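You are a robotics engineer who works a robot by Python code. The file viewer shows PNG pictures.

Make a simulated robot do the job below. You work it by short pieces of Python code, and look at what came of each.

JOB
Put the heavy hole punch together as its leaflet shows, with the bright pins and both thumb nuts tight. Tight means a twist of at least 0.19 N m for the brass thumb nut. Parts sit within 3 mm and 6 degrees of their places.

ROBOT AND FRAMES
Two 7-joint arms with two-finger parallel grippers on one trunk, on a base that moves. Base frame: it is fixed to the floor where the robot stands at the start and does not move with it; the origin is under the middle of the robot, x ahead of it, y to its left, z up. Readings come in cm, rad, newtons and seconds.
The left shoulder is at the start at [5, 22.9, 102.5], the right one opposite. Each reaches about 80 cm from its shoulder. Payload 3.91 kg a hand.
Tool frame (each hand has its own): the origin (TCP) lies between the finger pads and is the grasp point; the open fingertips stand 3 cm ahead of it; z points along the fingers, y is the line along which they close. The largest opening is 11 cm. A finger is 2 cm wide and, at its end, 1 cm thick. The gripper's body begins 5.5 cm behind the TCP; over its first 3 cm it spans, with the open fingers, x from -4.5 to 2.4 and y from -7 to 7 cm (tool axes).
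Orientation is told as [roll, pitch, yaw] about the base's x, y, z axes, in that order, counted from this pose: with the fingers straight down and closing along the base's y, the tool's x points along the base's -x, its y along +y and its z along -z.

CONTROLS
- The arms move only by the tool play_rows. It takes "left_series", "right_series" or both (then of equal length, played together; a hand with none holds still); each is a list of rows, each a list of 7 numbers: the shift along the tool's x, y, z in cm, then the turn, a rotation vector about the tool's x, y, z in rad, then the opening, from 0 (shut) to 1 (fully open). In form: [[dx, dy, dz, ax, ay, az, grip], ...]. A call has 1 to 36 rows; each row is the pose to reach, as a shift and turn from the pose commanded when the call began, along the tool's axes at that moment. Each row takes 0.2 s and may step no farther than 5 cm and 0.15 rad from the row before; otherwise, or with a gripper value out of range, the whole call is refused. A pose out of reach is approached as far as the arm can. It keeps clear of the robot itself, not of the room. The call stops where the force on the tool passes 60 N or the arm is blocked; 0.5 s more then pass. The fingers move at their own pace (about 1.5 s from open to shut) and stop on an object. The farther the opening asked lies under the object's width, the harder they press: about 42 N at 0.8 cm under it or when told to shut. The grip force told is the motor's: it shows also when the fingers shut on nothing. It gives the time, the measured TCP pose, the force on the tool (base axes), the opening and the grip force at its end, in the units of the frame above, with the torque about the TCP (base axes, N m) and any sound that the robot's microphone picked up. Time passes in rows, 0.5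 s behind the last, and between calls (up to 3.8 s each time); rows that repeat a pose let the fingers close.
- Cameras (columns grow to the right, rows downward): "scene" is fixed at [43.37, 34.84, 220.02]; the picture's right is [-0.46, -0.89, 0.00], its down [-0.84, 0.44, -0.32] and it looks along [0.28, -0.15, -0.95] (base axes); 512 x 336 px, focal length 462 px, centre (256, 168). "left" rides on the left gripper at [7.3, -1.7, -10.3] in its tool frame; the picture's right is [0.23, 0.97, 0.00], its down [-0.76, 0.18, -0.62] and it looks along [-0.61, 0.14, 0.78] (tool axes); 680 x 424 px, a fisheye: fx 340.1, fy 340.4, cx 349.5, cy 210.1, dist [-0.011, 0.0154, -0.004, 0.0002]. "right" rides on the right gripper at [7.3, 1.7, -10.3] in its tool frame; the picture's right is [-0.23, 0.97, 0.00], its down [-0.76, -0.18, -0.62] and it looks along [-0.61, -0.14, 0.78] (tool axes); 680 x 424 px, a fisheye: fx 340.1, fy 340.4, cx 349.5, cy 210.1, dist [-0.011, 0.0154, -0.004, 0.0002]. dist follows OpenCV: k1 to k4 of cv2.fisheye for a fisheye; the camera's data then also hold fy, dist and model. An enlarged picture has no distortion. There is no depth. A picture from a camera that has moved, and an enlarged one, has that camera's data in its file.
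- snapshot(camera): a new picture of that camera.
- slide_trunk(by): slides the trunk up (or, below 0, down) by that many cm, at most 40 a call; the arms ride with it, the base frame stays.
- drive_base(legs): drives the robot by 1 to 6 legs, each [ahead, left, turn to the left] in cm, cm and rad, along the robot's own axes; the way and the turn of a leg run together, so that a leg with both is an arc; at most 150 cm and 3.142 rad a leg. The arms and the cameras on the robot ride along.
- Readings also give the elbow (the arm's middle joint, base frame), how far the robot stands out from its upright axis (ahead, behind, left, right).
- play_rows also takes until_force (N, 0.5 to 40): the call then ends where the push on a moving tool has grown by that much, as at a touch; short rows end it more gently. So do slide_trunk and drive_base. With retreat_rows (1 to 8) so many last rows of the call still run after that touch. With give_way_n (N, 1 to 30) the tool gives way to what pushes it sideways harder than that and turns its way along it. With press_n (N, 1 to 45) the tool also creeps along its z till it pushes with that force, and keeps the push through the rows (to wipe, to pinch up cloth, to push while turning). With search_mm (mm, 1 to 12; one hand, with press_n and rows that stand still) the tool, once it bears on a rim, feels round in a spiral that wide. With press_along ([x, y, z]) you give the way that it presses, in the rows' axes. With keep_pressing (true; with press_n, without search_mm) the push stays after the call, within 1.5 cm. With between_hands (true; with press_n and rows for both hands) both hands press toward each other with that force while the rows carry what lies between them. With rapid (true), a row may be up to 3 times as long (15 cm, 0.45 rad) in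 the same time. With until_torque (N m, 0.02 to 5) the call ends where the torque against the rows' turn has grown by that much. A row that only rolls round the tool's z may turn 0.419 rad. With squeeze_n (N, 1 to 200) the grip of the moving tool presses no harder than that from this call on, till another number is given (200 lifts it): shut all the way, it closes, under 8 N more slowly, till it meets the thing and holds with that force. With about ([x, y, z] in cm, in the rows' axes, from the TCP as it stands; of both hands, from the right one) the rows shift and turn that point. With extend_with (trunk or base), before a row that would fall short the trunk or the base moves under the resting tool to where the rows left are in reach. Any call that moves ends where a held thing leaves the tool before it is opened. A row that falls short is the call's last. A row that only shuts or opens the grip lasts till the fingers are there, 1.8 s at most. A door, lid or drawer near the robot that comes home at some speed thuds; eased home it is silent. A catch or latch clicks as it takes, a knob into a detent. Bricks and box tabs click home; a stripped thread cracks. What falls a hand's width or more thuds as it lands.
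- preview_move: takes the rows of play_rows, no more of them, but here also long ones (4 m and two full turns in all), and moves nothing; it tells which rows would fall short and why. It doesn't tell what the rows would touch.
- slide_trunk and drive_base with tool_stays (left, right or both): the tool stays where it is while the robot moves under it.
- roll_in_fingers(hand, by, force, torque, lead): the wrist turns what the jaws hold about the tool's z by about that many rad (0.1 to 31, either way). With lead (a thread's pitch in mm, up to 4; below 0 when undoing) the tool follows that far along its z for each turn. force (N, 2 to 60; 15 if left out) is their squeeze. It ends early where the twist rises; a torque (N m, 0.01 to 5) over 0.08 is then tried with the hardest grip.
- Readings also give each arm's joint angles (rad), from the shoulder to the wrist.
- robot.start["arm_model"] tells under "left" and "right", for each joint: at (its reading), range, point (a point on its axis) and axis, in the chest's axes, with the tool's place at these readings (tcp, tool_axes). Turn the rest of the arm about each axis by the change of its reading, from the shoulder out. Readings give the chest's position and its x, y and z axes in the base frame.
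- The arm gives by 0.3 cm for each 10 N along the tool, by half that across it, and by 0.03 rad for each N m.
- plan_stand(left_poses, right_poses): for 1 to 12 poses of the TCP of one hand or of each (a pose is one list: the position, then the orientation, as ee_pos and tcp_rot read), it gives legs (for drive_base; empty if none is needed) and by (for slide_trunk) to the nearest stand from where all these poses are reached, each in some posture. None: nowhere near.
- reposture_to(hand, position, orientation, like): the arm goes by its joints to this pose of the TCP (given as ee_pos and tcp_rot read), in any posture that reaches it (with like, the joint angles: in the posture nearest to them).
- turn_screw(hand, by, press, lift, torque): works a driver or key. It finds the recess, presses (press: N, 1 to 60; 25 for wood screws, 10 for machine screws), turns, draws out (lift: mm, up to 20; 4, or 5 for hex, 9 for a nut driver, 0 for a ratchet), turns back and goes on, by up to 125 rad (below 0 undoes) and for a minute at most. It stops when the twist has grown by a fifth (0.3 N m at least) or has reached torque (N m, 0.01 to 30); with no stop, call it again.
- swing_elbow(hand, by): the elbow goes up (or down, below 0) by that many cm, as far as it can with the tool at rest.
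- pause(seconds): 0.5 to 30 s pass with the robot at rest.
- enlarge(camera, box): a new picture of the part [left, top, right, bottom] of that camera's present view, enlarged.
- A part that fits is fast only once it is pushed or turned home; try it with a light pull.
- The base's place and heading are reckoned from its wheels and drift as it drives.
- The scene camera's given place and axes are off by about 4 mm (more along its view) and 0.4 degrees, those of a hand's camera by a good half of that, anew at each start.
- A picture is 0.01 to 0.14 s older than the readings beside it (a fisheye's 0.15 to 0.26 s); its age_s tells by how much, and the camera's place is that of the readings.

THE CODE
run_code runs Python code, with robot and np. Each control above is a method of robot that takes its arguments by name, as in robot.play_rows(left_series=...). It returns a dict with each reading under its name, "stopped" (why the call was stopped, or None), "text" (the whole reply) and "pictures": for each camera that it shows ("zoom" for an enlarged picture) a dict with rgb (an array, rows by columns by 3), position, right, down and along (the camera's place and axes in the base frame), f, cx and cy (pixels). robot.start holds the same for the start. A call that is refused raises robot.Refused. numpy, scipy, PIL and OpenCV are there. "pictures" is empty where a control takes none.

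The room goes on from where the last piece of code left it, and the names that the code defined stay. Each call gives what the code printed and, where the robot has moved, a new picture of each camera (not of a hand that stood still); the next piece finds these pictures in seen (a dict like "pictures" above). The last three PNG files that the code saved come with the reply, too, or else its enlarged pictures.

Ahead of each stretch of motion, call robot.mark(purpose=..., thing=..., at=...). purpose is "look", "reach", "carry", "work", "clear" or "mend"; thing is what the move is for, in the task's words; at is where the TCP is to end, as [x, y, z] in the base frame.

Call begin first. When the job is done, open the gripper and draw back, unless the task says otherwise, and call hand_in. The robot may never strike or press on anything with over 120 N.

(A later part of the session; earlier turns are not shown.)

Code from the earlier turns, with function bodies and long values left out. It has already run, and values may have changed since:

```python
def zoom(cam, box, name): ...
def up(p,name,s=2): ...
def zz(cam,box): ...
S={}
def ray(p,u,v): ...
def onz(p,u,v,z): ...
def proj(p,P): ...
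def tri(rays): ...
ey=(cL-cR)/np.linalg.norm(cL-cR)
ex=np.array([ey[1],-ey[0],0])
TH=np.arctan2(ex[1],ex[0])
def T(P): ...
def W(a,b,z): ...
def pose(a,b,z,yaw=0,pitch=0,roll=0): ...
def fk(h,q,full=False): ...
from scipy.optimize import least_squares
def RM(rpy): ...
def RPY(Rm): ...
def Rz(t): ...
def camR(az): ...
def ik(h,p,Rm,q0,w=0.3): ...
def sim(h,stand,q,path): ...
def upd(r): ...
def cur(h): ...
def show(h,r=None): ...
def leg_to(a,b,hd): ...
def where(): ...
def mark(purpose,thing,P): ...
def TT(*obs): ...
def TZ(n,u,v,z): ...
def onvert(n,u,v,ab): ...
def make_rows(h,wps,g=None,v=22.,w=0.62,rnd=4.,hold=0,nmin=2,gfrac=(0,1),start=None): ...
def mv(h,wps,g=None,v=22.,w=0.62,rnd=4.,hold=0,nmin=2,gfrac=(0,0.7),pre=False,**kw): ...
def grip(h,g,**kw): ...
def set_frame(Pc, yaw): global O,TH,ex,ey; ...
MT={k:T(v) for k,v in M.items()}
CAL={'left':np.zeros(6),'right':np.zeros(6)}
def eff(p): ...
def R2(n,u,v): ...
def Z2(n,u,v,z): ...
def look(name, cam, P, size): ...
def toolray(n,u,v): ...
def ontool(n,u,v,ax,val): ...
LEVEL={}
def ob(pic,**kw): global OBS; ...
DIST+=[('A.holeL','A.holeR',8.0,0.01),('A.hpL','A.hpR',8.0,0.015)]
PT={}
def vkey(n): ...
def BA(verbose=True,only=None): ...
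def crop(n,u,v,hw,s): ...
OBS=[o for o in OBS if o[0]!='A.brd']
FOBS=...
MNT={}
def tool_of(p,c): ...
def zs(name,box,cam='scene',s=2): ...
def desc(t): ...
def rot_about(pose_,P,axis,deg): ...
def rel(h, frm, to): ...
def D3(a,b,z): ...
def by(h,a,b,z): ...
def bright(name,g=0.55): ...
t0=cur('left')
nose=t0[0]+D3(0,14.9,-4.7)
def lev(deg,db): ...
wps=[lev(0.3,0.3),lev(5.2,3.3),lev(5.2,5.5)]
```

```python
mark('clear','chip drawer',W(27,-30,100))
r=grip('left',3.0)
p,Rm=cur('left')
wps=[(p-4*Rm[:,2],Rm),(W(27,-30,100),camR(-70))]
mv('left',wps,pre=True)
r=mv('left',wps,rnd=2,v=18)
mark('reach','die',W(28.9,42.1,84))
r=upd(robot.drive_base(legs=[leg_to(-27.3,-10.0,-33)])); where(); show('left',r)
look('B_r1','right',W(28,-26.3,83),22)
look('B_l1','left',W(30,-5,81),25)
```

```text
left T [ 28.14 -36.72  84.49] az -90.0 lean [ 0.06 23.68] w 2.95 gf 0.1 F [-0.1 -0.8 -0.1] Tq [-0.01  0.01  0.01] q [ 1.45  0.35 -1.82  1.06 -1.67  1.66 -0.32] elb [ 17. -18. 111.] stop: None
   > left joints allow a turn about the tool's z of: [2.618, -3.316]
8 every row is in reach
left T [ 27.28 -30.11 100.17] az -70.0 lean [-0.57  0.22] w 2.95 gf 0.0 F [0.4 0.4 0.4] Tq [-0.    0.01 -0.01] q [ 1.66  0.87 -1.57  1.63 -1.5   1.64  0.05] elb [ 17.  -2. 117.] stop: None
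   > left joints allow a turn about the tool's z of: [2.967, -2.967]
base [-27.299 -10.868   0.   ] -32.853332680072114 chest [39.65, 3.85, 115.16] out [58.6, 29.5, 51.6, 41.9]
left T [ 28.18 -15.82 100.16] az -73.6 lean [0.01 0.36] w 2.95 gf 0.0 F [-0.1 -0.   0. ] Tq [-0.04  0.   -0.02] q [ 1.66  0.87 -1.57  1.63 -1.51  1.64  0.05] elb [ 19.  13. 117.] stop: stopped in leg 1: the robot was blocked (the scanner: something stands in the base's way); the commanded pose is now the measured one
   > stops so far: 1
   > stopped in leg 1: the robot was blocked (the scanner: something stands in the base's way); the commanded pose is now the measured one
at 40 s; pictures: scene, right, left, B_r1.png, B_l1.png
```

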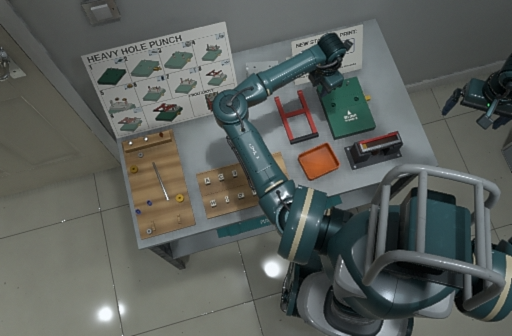

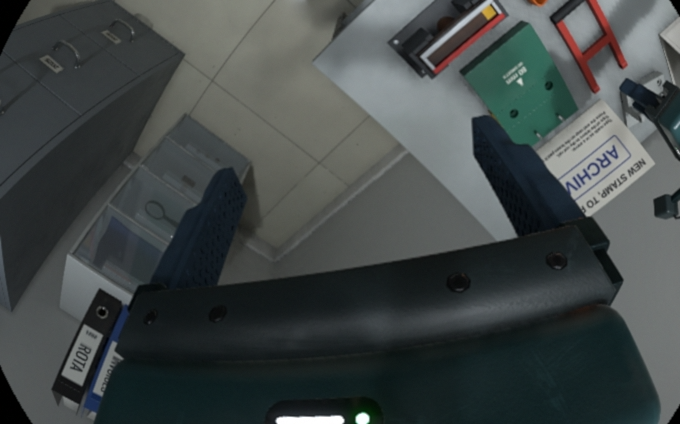

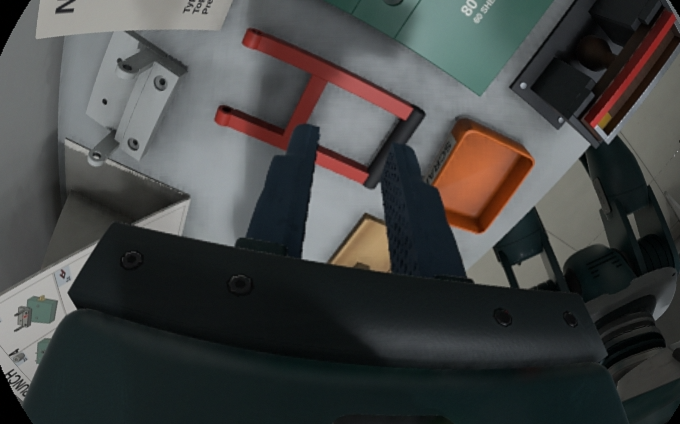

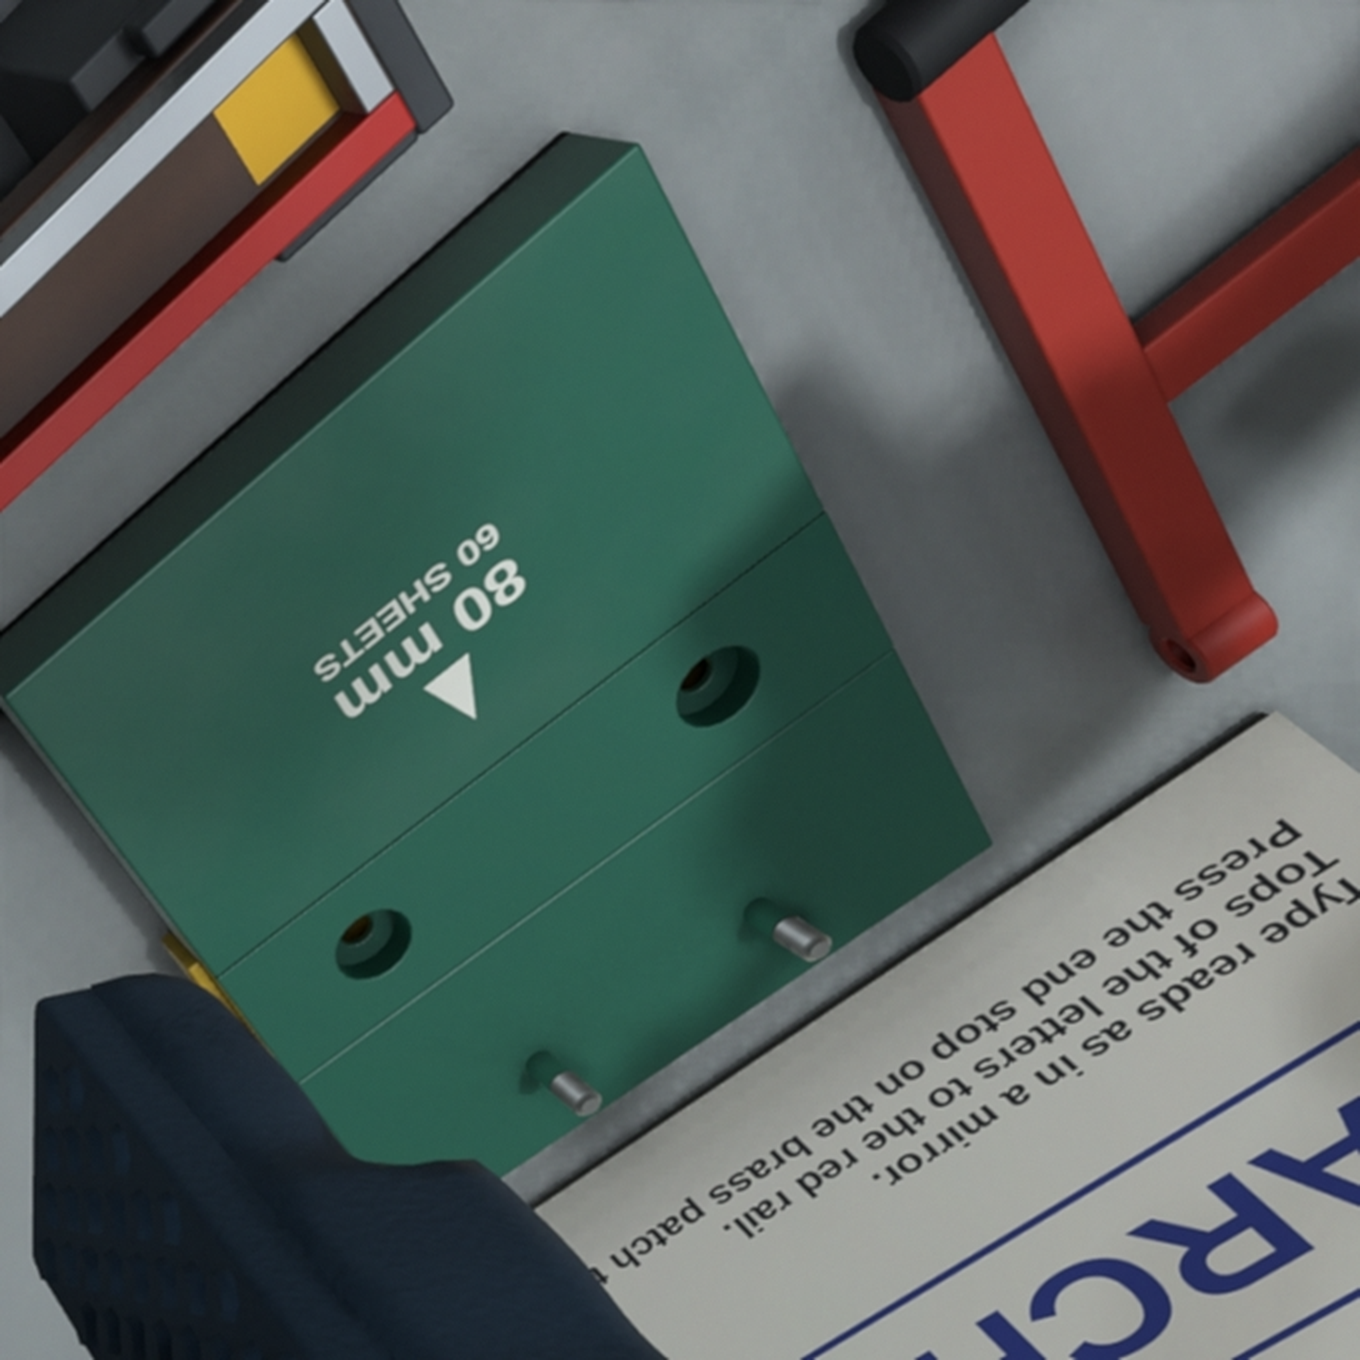

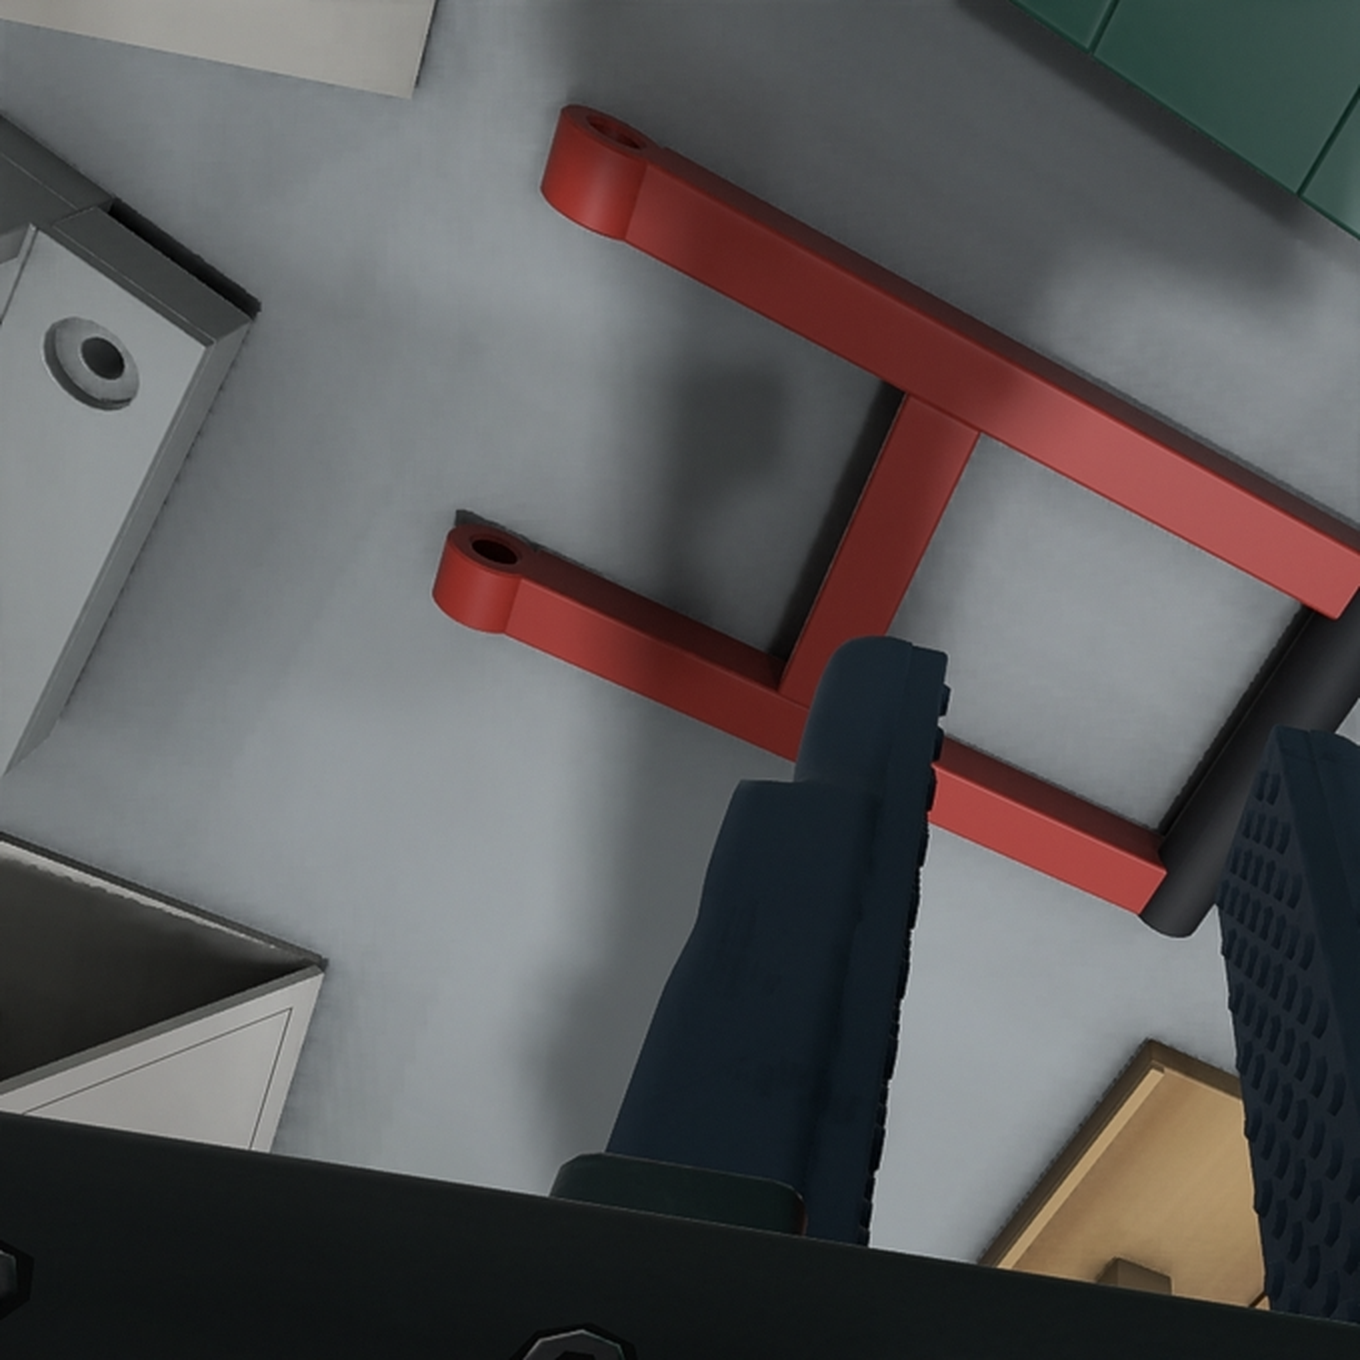

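```python
import inspect
def BA(verbose=True,only=None,vs=0.08):
    from collections import Counter
    from scipy.sparse import lil_matrix
    cnt=Counter(o[0] for o in OBS); inlev={p for v in LEVEL.values() for p in v}
    nviews={k:len({vkey(o[1]) for o in OBS if o[0]==k}) for k in cnt}
    names=[k for k in cnt if nviews[k]>1 or k in inlev]; obs=[o for o in OBS if o[0] in names]
    views=sorted({vkey(o[1]) for o in obs}); levs=[l for l in LEVEL if any(k in names for k in LEVEL[l])]
    ci={'left':0,'right':1}
    ro=np.array([ray(S[o[1]],o[2]/2,o[3]/2) for o in obs]); Rt=np.array([S[o[1]]['tool'][1] for o in obs]); tp=np.array([S[o[1]]['tool'][0] for o in obs])
    ic=np.array([ci[S[o[1]]['cam']] for o in obs]); iv=np.array([views.index(vkey(o[1])) for o in obs]); ip=np.array([names.index(o[0]) for o in obs])
    sg=np.array([max(1.0/S[o[1]]['f'],0.0004) for o in obs])
    fi=np.array([ci[S[f[0]]['cam']] for f in FOBS]); fr=np.array([[S[f[0]]['tool'][1].T@(ray(S[f[0]],f[1]/2,f[2]/2)[0]-S[f[0]]['tool'][0]),S[f[0]]['tool'][1].T@ray(S[f[0]],f[1]/2,f[2]/2)[1]] for f in FOBS]); fs=np.array([f[3:] for f in FOBS],float)
    X0=[]
    for k in names:
        rr=[R2(*o[1:]) for o in obs if o[0]==k]
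        X0.append(PT[k] if k in PT else rr[0][0]+rr[0][1]*(82-rr[0][0][2])/rr[0][1][2])
    nv=len(views); npn=len(names)
    dd=np.array([(names.index(a),names.index(b),d_,s_) for a,b,d_,s_ in DIST if a in names and b in names]); di=dd[:,:2].astype(int)
    ll=np.array([(names.index(k),j) for j,L_ in enumerate(levs) for k in LEVEL[L_] if k in names])
    def un(x): return x[:12].reshape(2,6),x[12:15],x[15:15+6*nv].reshape(nv,6),x[15+6*nv:15+6*nv+3*npn].reshape(npn,3),x[15+6*nv+3*npn:]
    def res(x,parts=False):
        c,fg,vw,X,lv=un(x)
        o=ro[:,0]+np.einsum('nij,nj->ni',Rt,c[ic,:3])+vw[iv,:3]+np.cross(vw[iv,3:],ro[:,0]-tp)
        d=ro[:,1]+np.cross(np.einsum('nij,nj->ni',Rt,c[ic,3:])+vw[iv,3:],ro[:,1])
        e=X[ip]-o; e/=np.linalg.norm(e,axis=1)[:,None]
        r1=np.cross(e,d)/sg[:,None]
        Pf=np.c_[fs[:,0]*(0.96+fg[0]),fs[:,1]*(fs[:,2]/2+0.06+fg[1]),np.full(len(fs),3+fg[2])]
        r2=np.cross(Pf-fr[:,0]-c[fi,:3],fr[:,1]+np.cross(c[fi,3:],fr[:,1]))/0.02
        r3=(np.linalg.norm(X[di[:,0]]-X[di[:,1]],axis=1)-dd[:,2])/dd[:,3]
        r4=(X[ll[:,0],2]-lv[ll[:,1]])/0.03
        if parts: return r1,r2
        cp=np.r_[MNT['left'][1].T@c[0,:3],MNT['right'][1].T@c[1,:3]]/np.array([.2,.2,.45]*2)
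        return np.r_[r1.ravel(),r2.ravel(),r3,r4,cp,(c[:,3:]/0.004).ravel(),fg/np.array([.04,.06,.05]),(vw[:,:3]/vs).ravel(),(vw[:,3:]/0.001).ravel()]
    x0=np.r_[CAL['left'],CAL['right'],np.zeros(3+6*nv),np.ravel(X0),[np.mean([X0[i][2] for i,jj in ll if jj==j]) for j in range(len(levs))]]
    s=least_squares(res,x0,x_scale='jac',loss='soft_l1',f_scale=2.5,max_nfev=25); c,fg,vw,X,lv=un(s.x)
    CAL['left'],CAL['right']=c[0].copy(),c[1].copy()
    for k,P in zip(names,X): PT[k]=P.copy()
    global VW,LV; VW={k:w_ for k,w_ in zip(views,vw)}; LV=dict(zip(levs,lv))
    r1,r2=res(s.x,True); er=np.linalg.norm(r1,axis=1)
    print('cal L',c[0,:3],np.degrees(c[0,3:]),'R',c[1,:3],np.degrees(c[1,3:]),'fing',fg,'rms',np.sqrt((er**2).mean()).round(2),'fing res',np.abs(r2).max().round(1),'view max',np.abs(vw[:,:3]).max().round(3),np.abs(vw[:,3:]).max().round(4))
    print('levels',{k:round(float(z),2) for k,z in zip(levs,lv)}); print('bad',[(o[0],o[1],round(float(e),1)) for o,e in zip(obs,er) if e>3.5])
    if verbose:
        for k in names:
            if only is None or any(k.startswith(z) for z in only): print(k,T(PT[k]).round(2),end='; ')
        print()
OBS=[o for o in OBS if o[1]!='A_r5' and o[0]!='A.BRb']
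ob('B_r1',holeR=(373,943),holeL=(718,686),tip=(476,720),FL=(638,144),FR=(8,695),BL=(992,843),seamFL=(824,514),seamBL=(894,652),seamFR=(219,975),studR=(587,1104),studL=(818,948),barR1=(1143,351),barR2=(1170,404),card=(1268,712))
ob('B_l1',seamFL=(1301,195),seamBL=(1091,51),barR1=(981,433),barR2=(905,394),barL2=(779,691),hpR=(91,363),hFR=(206,346),leaf=(329,962),levInL=(495,551),levOutR=(617,131))
ob('B_r1',levOutR=(1181,656))
LEVEL['baseTop']+=['B.'+k for k in('holeL','holeR','seamFR','seamFL','seamBL','BL','tip','FL','FR')]
LEVEL['table']+=['B.card','B.leaf']; LEVEL['headHigh']+=['B.hpR','B.hFR']; LEVEL['lev']+=['B.barR1','B.barR2','B.barL2']
DIST+=[('B.holeL','B.holeR',8.0,0.01)]
FOBS+=[('B_l1',948,653,1,-1,2.95),('B_l1',1274,726,1,1,2.95)]
BA(only=['B.'])
d1=(PT['B.FL']-PT['B.FR'])+(PT['B.seamFL']-PT['B.seamFR']); d2=PT['B.BL']-PT['B.FL']
yaw_B=(np.arctan2(d1[1],d1[0])-np.pi/2+np.arctan2(d2[1],d2[0]))/2; print(np.degrees(yaw_B-TH))
set_frame((PT['B.holeL']+PT['B.holeR'])/2,yaw_B); where()
for k in ('die1','die2','nut1','nut2','spr1','spr2','pin1','pin2','axle1','axle2'): print(k,MT[k])
wps=[(W(26,15,101),camR(-35)),(W(27.5,42.0,91),camR(0))]
mv('left',wps,g=3.2,pre=True)
```

```text
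cal L [-0.32   0.024  0.472] [ 0.139 -0.159  0.057] R [ 0.265 -0.099  0.043] [-0.105 -0.324 -0.067] fing [-0.002  0.016 -0.013] rms 0.39 fing res 2.0 view max 0.201 0.0006
levels {'baseTop': 83.0, 'table': 80.14, 'headLow': 81.21, 'headHigh': 82.59, 'lev': 81.47}
bad []
B.holeR [ 28.53 -30.66  83.  ]; B.holeL [ 28.56 -22.66  83.  ]; B.tip [ 25.44 -26.67  83.  ]; B.FL [ 17.57 -19.72  83.  ]; B.FR [ 17.58 -33.55  83.  ]; B.BL [ 36.51 -19.7   83.  ]; B.seamFL [ 26.68 -19.72  83.01]; B.seamBL [ 30.55 -19.73  83.01]; B.seamFR [ 26.63 -33.57  83.  ]; B.barR1 [ 29.26 -13.43  81.47]; B.barR2 [ 30.77 -13.35  81.46]; B.card [ 40.29 -13.19  80.14]; B.barL2 [30.5  -6.72 81.47]; B.hpR [43.3  -7.17 82.59]; B.hFR [41.61 -8.45 82.59]; B.leaf [37.31  6.38 80.14]; B.levOutR [ 36.77 -14.63  81.01]; 
-0.005036993020364669
base [-27.645 -10.515   0.   ] -32.84829568705175 chest [39.65, 3.85, 115.16] out [58.6, 29.5, 51.6, 41.9]
die1 [28.544 42.127 81.6  ]
die2 [ 3.608 44.353 81.6  ]
nut1 [24.366 45.091 81.8  ]
nut2 [11.292 33.147 81.8  ]
spr1 [12.196 42.467 83.   ]
spr2 [10.453 46.312 83.   ]
pin1 [32.061 44.014 85.   ]
pin2 [32.075 39.023 85.   ]
axle1 [25.182 38.802 81.   ]
axle2 [11.707 36.852 81.   ]
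16 every row is in reach
at 40 s; pictures: scene
```

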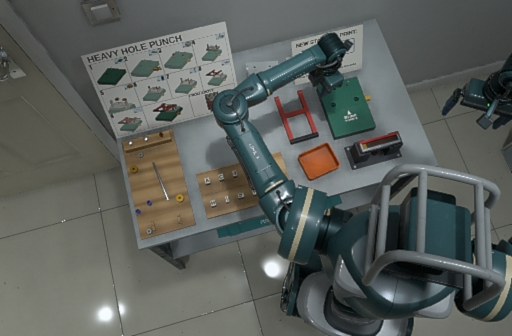

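```python
mark('reach','die',W(28.6,42.1,83.9))
r=mv('left',[(W(26,15,101),camR(-35)),(W(28.4,42.1,91),camR(0))],g=3.4,v=23)
zs('B_d1',[270,30,450,190],'left')
zs('B_d1w',[130,0,570,290],'left')
```

```text
left T [28.44 41.95 90.76] az 0.0 lean [-0.    0.06] w 3.26 gf 0.1 F [-0.1 -0.3  0.2] Tq [-0.01  0.06  0.03] q [ 1.68  1.86 -1.82  1.11 -1.54  1.43 -0.18] elb [ -0.  35. 114.] stop: None
   > left joints allow a turn about the tool's z of: [2.793, -3.142]
   > stops so far: 1
at 43 s; pictures: scene, left, B_d1.png, B_d1w.png
```

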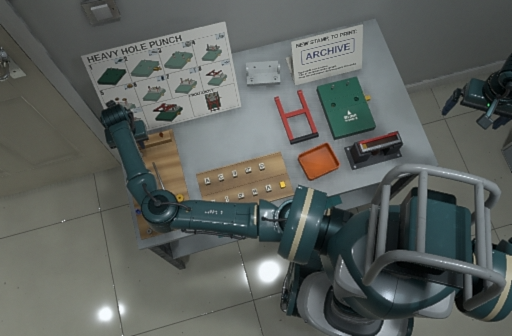

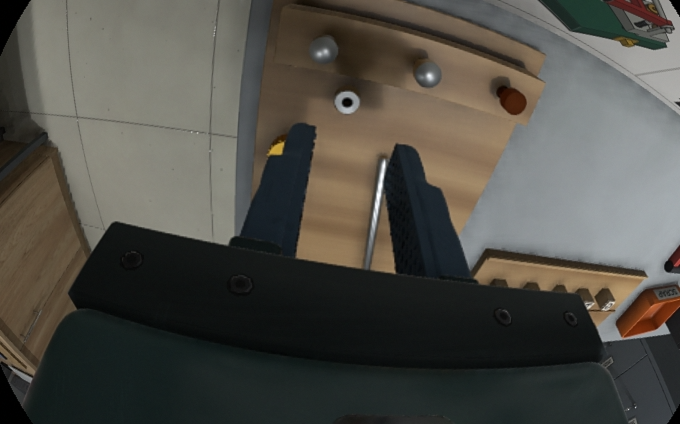

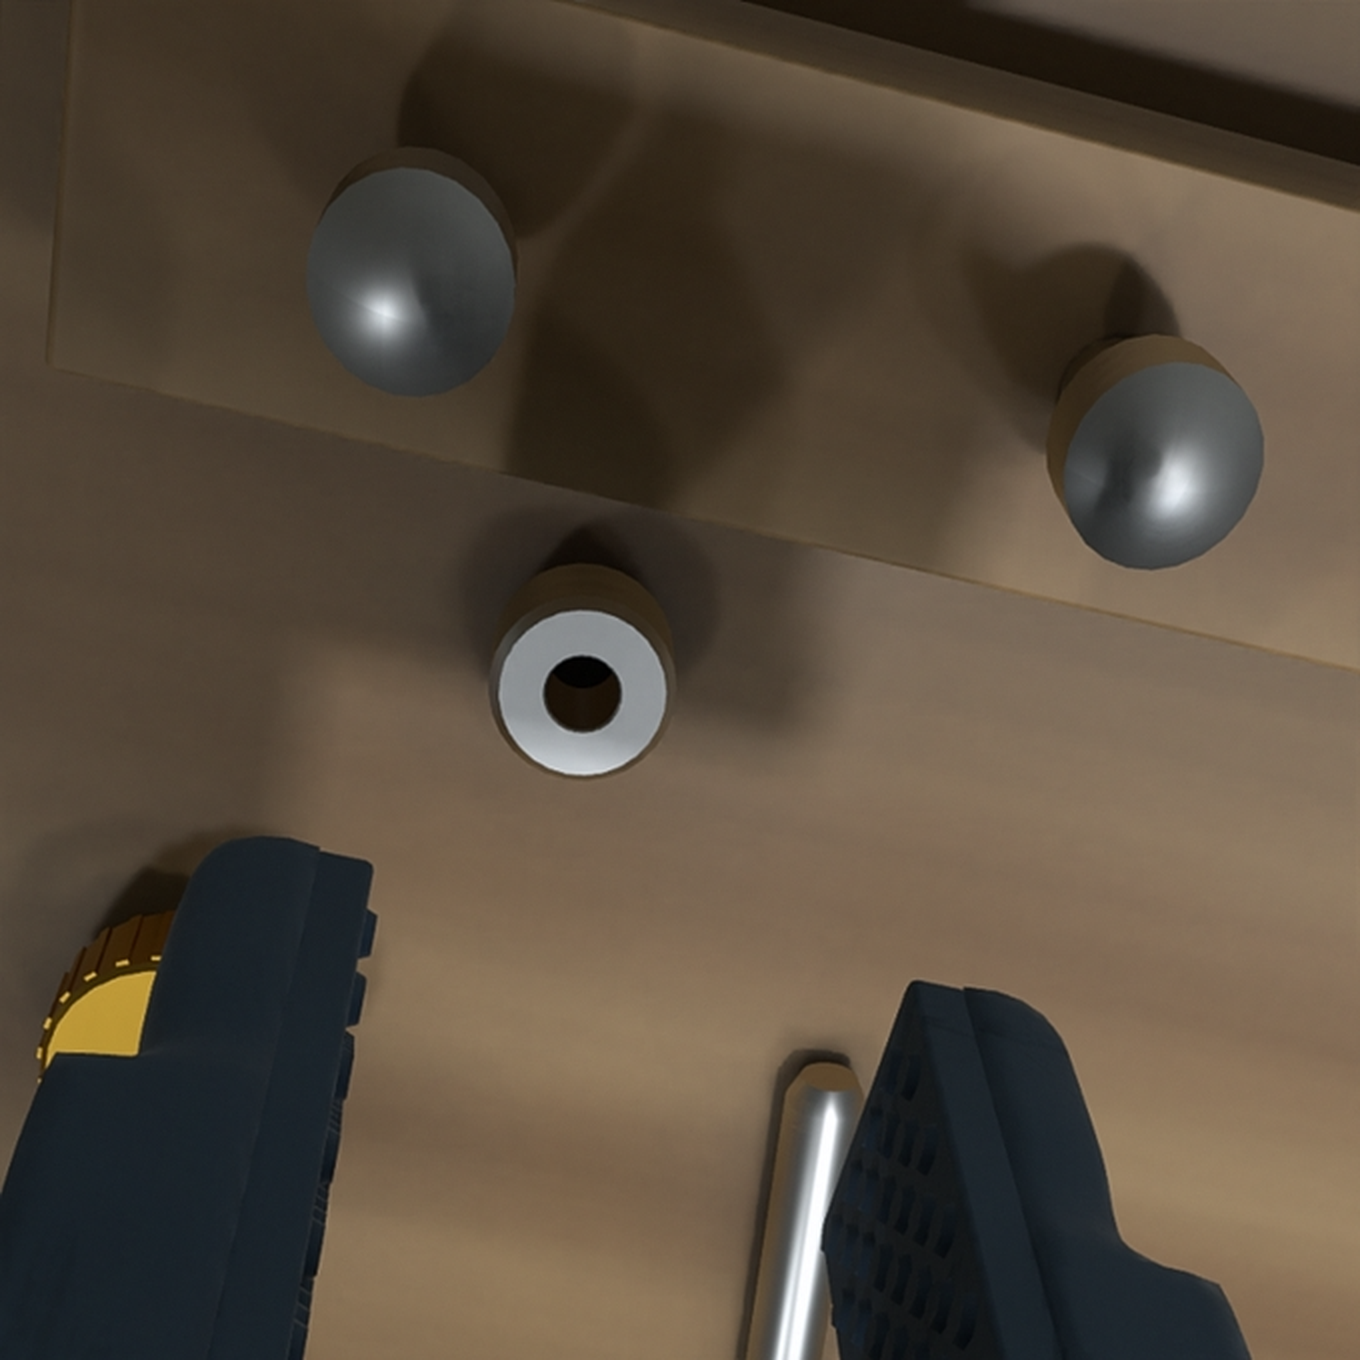

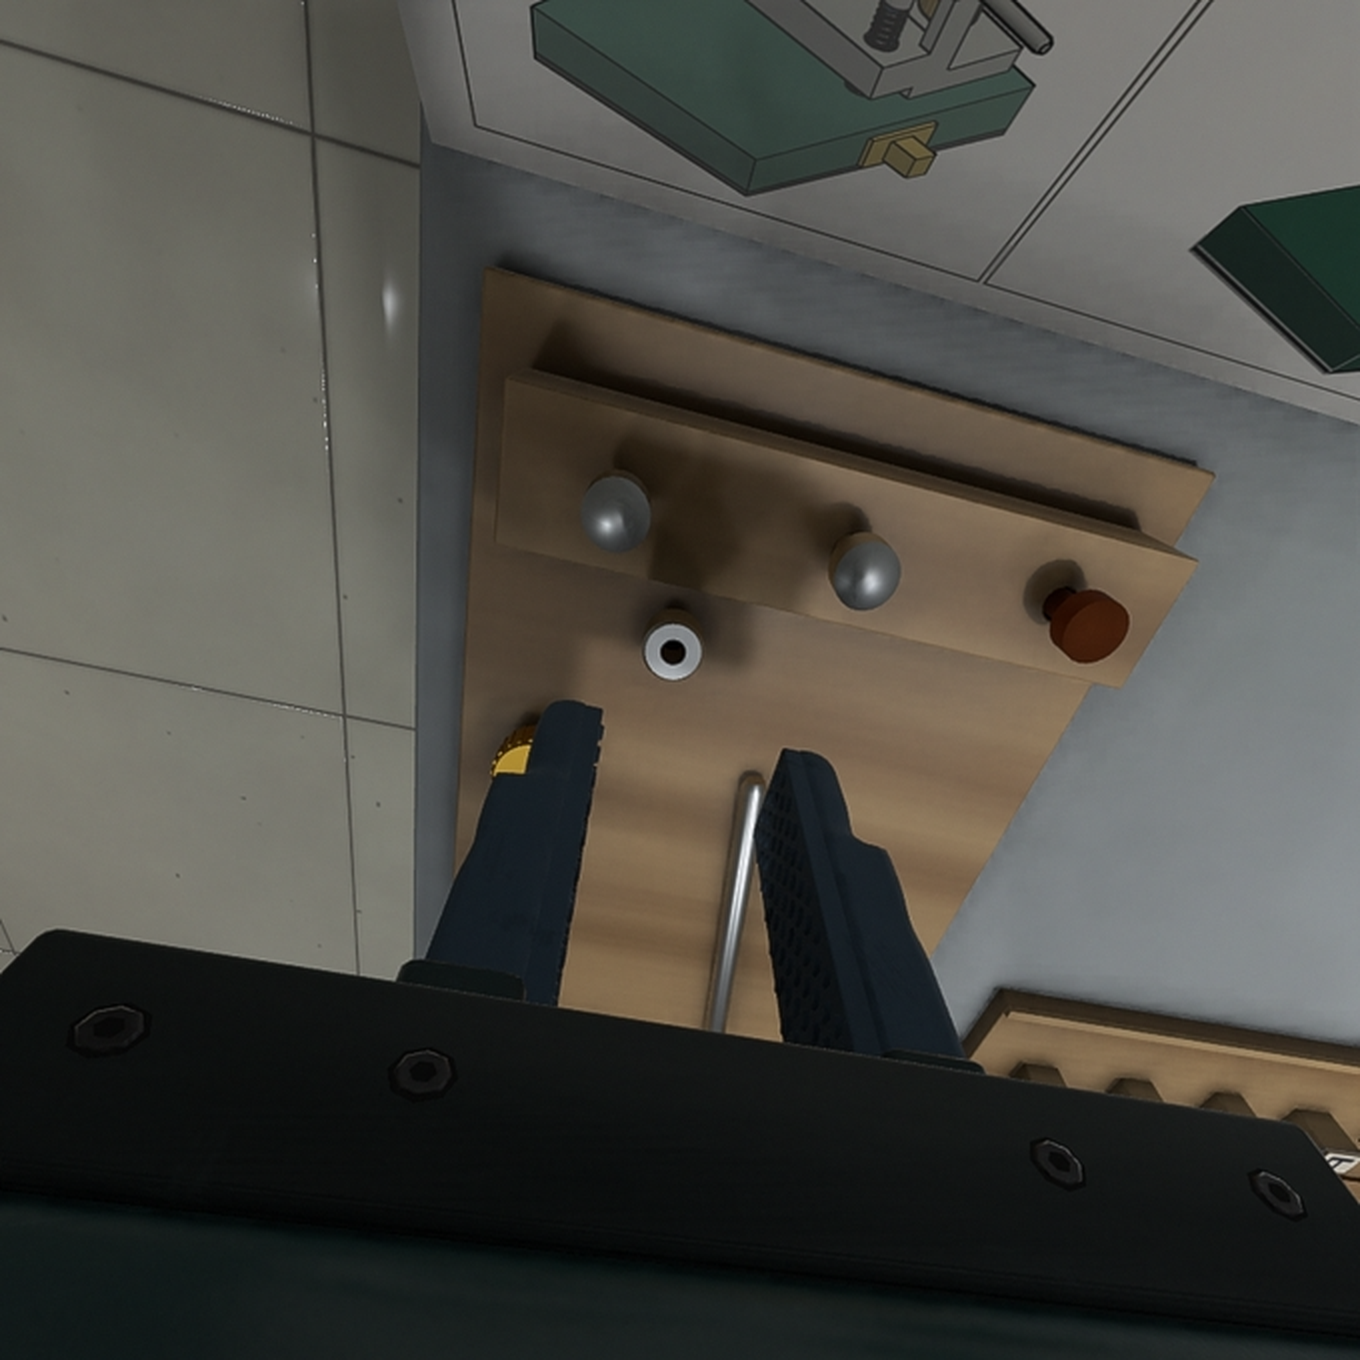

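```python
print(desc(S['B_d1']['tool']))
for k,(a,b) in {'die':((582,693),(327,371)),'pin1':((411,282),(191,213)),'pin2':((1163,465),(391,162))}.items(): print(k,TT(('B_d1',*a),('b1',*b)))
for k,(a,b) in {'boardBL':((486,266),(79,208)),'boardBR':((1216,475),(733,39)),'rackBL':((506,379),(101,210)),'rackBR':((1198,561),(689,59)),'rackFR':((1117,688),(716,166)),'rackFL':((496,540),(122,319))}.items(): print(k,TT(('B_d1w',*a),('b1',*b)))
d=TZ('B_d1',582,693,81.5); print(d,'dia',np.linalg.norm(TZ('B_d1',490,690,81.5)-TZ('B_d1',676,690,81.5)))
def go(h,a,b,z,az,pic=None):
    # target pose in the pictures' frame -> pose in terms of the present reading
    t=S[pic]['tool']; p,Rm=cur(h)
    return (p+W(a,b,z)-t[0], camR(az)@t[1].T@Rm)
r=mv('left',[go('left',d[0],d[1],86.0,0,'B_d1')],v=10)
zs('B_d2',[260,30,460,200],'left')
```

```text
[28.47 42.06 90.87] az -0.01 lean [-0.04  0.18]
die (array([28.481, 42.216, 81.683]), array([0.11, 0.11]))
pin1 (array([32.031, 44.107, 85.027]), array([0.1, 0.1]))
pin2 (array([32.069, 39.081, 84.937]), array([0.06, 0.06]))
boardBL (array([34.989, 47.626, 80.599]), array([0.12, 0.12]))
boardBR (array([35.125, 30.592, 80.403]), array([0.06, 0.06]))
rackBL (array([33.487, 46.57 , 83.383]), array([0.13, 0.13]))
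rackBR (array([33.634, 31.581, 83.072]), array([0.07, 0.07]))
rackFR (array([30.623, 31.564, 83.038]), array([0.1, 0.1]))
rackFL (array([30.548, 46.581, 83.258]), array([0.1, 0.1]))
[28.382 42.305 81.5  ] dia 1.60676878385616
left T [28.25 42.36 86.11] az 0.0 lean [-0.11  0.06] w 3.26 gf 0.0 F [-0.8  0.6  0.6] Tq [-0.01 -0.02 -0.01] q [ 1.66  1.81 -2.    1.05 -1.41  1.26 -0.21] elb [  1.  35. 114.] stop: None
   > left joints allow a turn about the tool's z of: [2.793, -3.142]
   > stops so far: 1
at 45 s; pictures: scene, left, B_d2.png
```

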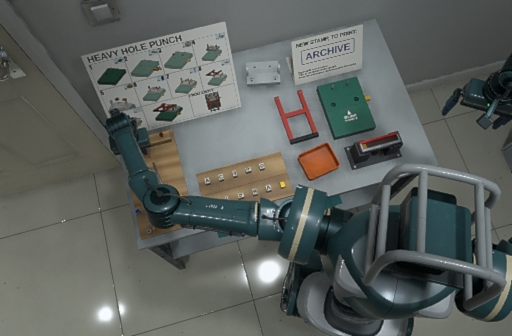

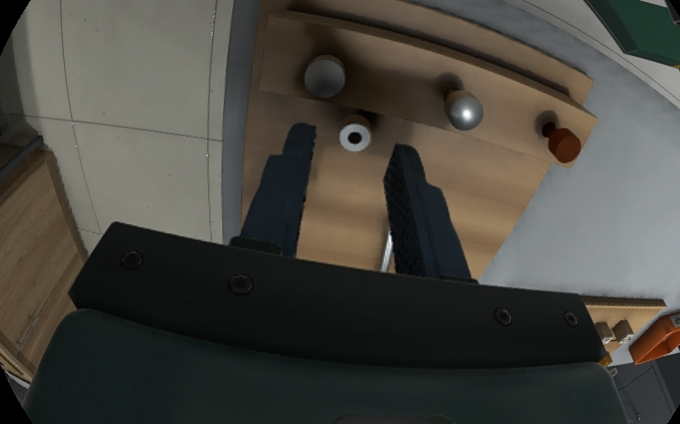

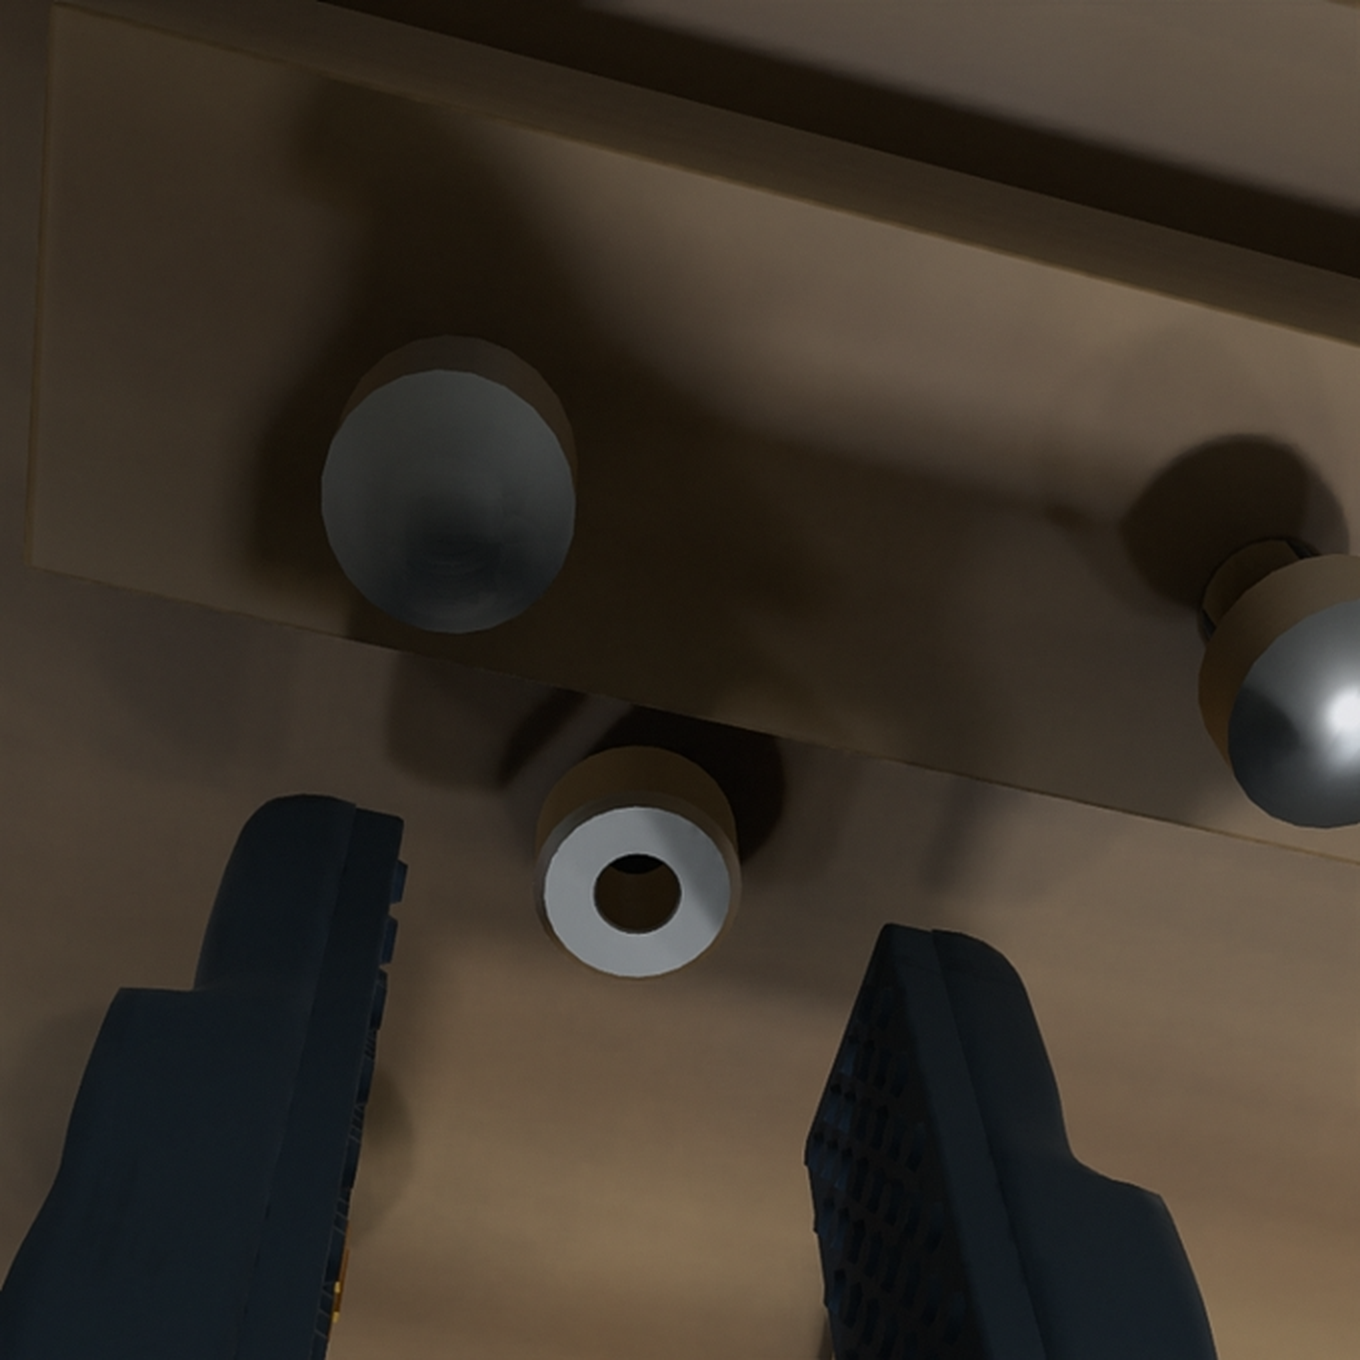

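```python
from scipy.ndimage import map_coordinates, gaussian_filter
def circ(n,u,v,z,rad,tol=0.15,ang=(0,360),sign=0,draw=False):
    # fit a level circle at height z near pixel (u,v); returns centre (table frame), radius, rms
    p=eff(S[n]); im=gaussian_filter(p['rgb'].astype(float),(0.8,0.8,0)); C=onz(p,u/2,v/2,z)
    B=np.array([p['right'],p['down'],p['along']])
    def pj(P): c=(P-p['position'])@B.T; return p['cx']+p['f']*c[...,0]/c[...,2],p['cy']+p['f']*c[...,1]/c[...,2]
    th=np.radians(np.linspace(ang[0],ang[1],90,endpoint=False)); dirs=np.outer(np.cos(th),ex)+np.outer(np.sin(th),ey)
    for it in range(3):
        rs=np.linspace(rad*(1-tol),rad*(1+tol),61); P=C+dirs[:,None]*rs[None,:,None]; uu,vv=pj(P)
        I=np.stack([map_coordinates(im[...,c],[vv-0.5,uu-0.5],order=1) for c in range(3)],-1); g=np.gradient(I,axis=1)
        m=np.linalg.norm(g,axis=2) if sign==0 else sign*g.sum(2); m=gaussian_filter(m,(0,1.5)); k=m.argmax(1); E=P[np.arange(90),k]
        s=least_squares(lambda x:np.hypot(E[:,0]-x[0],E[:,1]-x[1])-x[2],[C[0],C[1],rad],loss='cauchy',f_scale=0.01)
        C=np.array([s.x[0],s.x[1],z]); rad=s.x[2]; tol=max(0.04,tol/2)
    cu,cv=pj(C)
    return T(C),round(float(rad),4),round(float(np.median(np.abs(s.fun))),4),(round(float(cu*2),1),round(float(cv*2),1))
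for z in (81.3,81.5,81.7):
    print(z,circ('B_d1',582,693,z,0.72,sign=-1),circ('B_d2',637,893,z,0.72,sign=-1))
print(circ('B_d2',637,893,81.5,0.33,sign=1)); print(desc(S['B_d2']['tool']))
for z in (80.4,80.5,80.6,80.7): print(z,TZ('B_d2',637,874,z),TZ('B_d2',637,745,z))
print(TT(('B_d2',26,566),('B_d1',46,364)),TT(('B_d2',449,501),('B_d1',411,282)))
```

```text
81.3 (array([28.294, 42.282, 81.3  ]), 0.7296, 0.0018, (582.6, 694.6)) (array([28.355, 42.18 , 81.3  ]), 0.7359, 0.0016, (637.3, 894.4))
81.5 (array([28.368, 42.296, 81.5  ]), 0.7221, 0.0018, (582.6, 694.6)) (array([28.452, 42.206, 81.5  ]), 0.7258, 0.0016, (637.3, 894.4))
81.7 (array([28.442, 42.311, 81.7  ]), 0.7146, 0.0017, (582.6, 694.6)) (array([28.549, 42.231, 81.7  ]), 0.7157, 0.0015, (637.3, 894.4))
(array([28.454, 42.205, 81.5  ]), 0.3413, 0.0022, (637.4, 894.3))
[28.47 42.38 86.09] az 0.00 lean [-0.12  0.12]
80.4 [28.099 42.113 80.4  ] [29.191 42.379 80.4  ]
80.5 [28.146 42.125 80.5  ] [29.231 42.39  80.5  ]
80.6 [28.194 42.137 80.6  ] [29.272 42.401 80.6  ]
80.7 [28.241 42.15  80.7  ] [29.312 42.411 80.7  ]
(array([30.125, 46.921, 81.997]), array([0.02, 0.02])) (array([31.78 , 44.196, 83.932]), array([0.04, 0.04]))
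at 45 s; pictures: none, as the robot has not moved
```

```python
r=mv('left',[go('left',28.50,42.22,83.9,0,'B_d2')],g=2.5,v=5,until_force=4)
r=grip('left',0,squeeze_n=14)
zs('B_d3',[305,110,405,210],'left')
mark('carry','die',W(28.2,-30.3,86.1))
r=mv('left',[by('left',0,0,1.5)],v=6)
zs('B_d4',[305,110,405,210],'left')
print(desc(S['B_d3']['tool']))
```

```text
left T [28.41 42.09 83.89] az -0.1 lean [ 0.29 -0.46] w 2.47 gf 0.0 F [-0.3  0.3  0.3] Tq [-0.01 -0.02  0.03] q [ 1.7   1.8  -2.11  1.03 -1.36  1.2  -0.23] elb [  1.  34. 113.] stop: None
   > left joints allow a turn about the tool's z of: [2.793, -3.142]
   > stops so far: 1
left T [28.43 42.07 83.93] az -0.1 lean [ 0.29 -0.46] w 1.48 gf 12.5 F [0.1 0.3 0.3] Tq [ 0.01 -0.03 -0.01] q [ 1.7   1.8  -2.11  1.03 -1.36  1.2  -0.23] elb [  1.  34. 113.] stop: None
   > left joints allow a turn about the tool's z of: [2.793, -3.142]
   > stops so far: 1
left T [28.24 42.09 85.22] az -0.1 lean [ 0.29 -0.46] w 1.48 gf 12.7 F [-0.4 -0.4 -0.2] Tq [ 0.01  0.   -0.04] q [ 1.68  1.81 -2.04  1.04 -1.4   1.25 -0.22] elb [  1.  35. 114.] stop: None
   > left joints allow a turn about the tool's z of: [2.793, -3.142]
   > stops so far: 1
[28.36 42.1  83.94] az -0.09 lean [ 0.33 -0.57]
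at 50 s; pictures: scene, left, B_d3.png, B_d4.png
```

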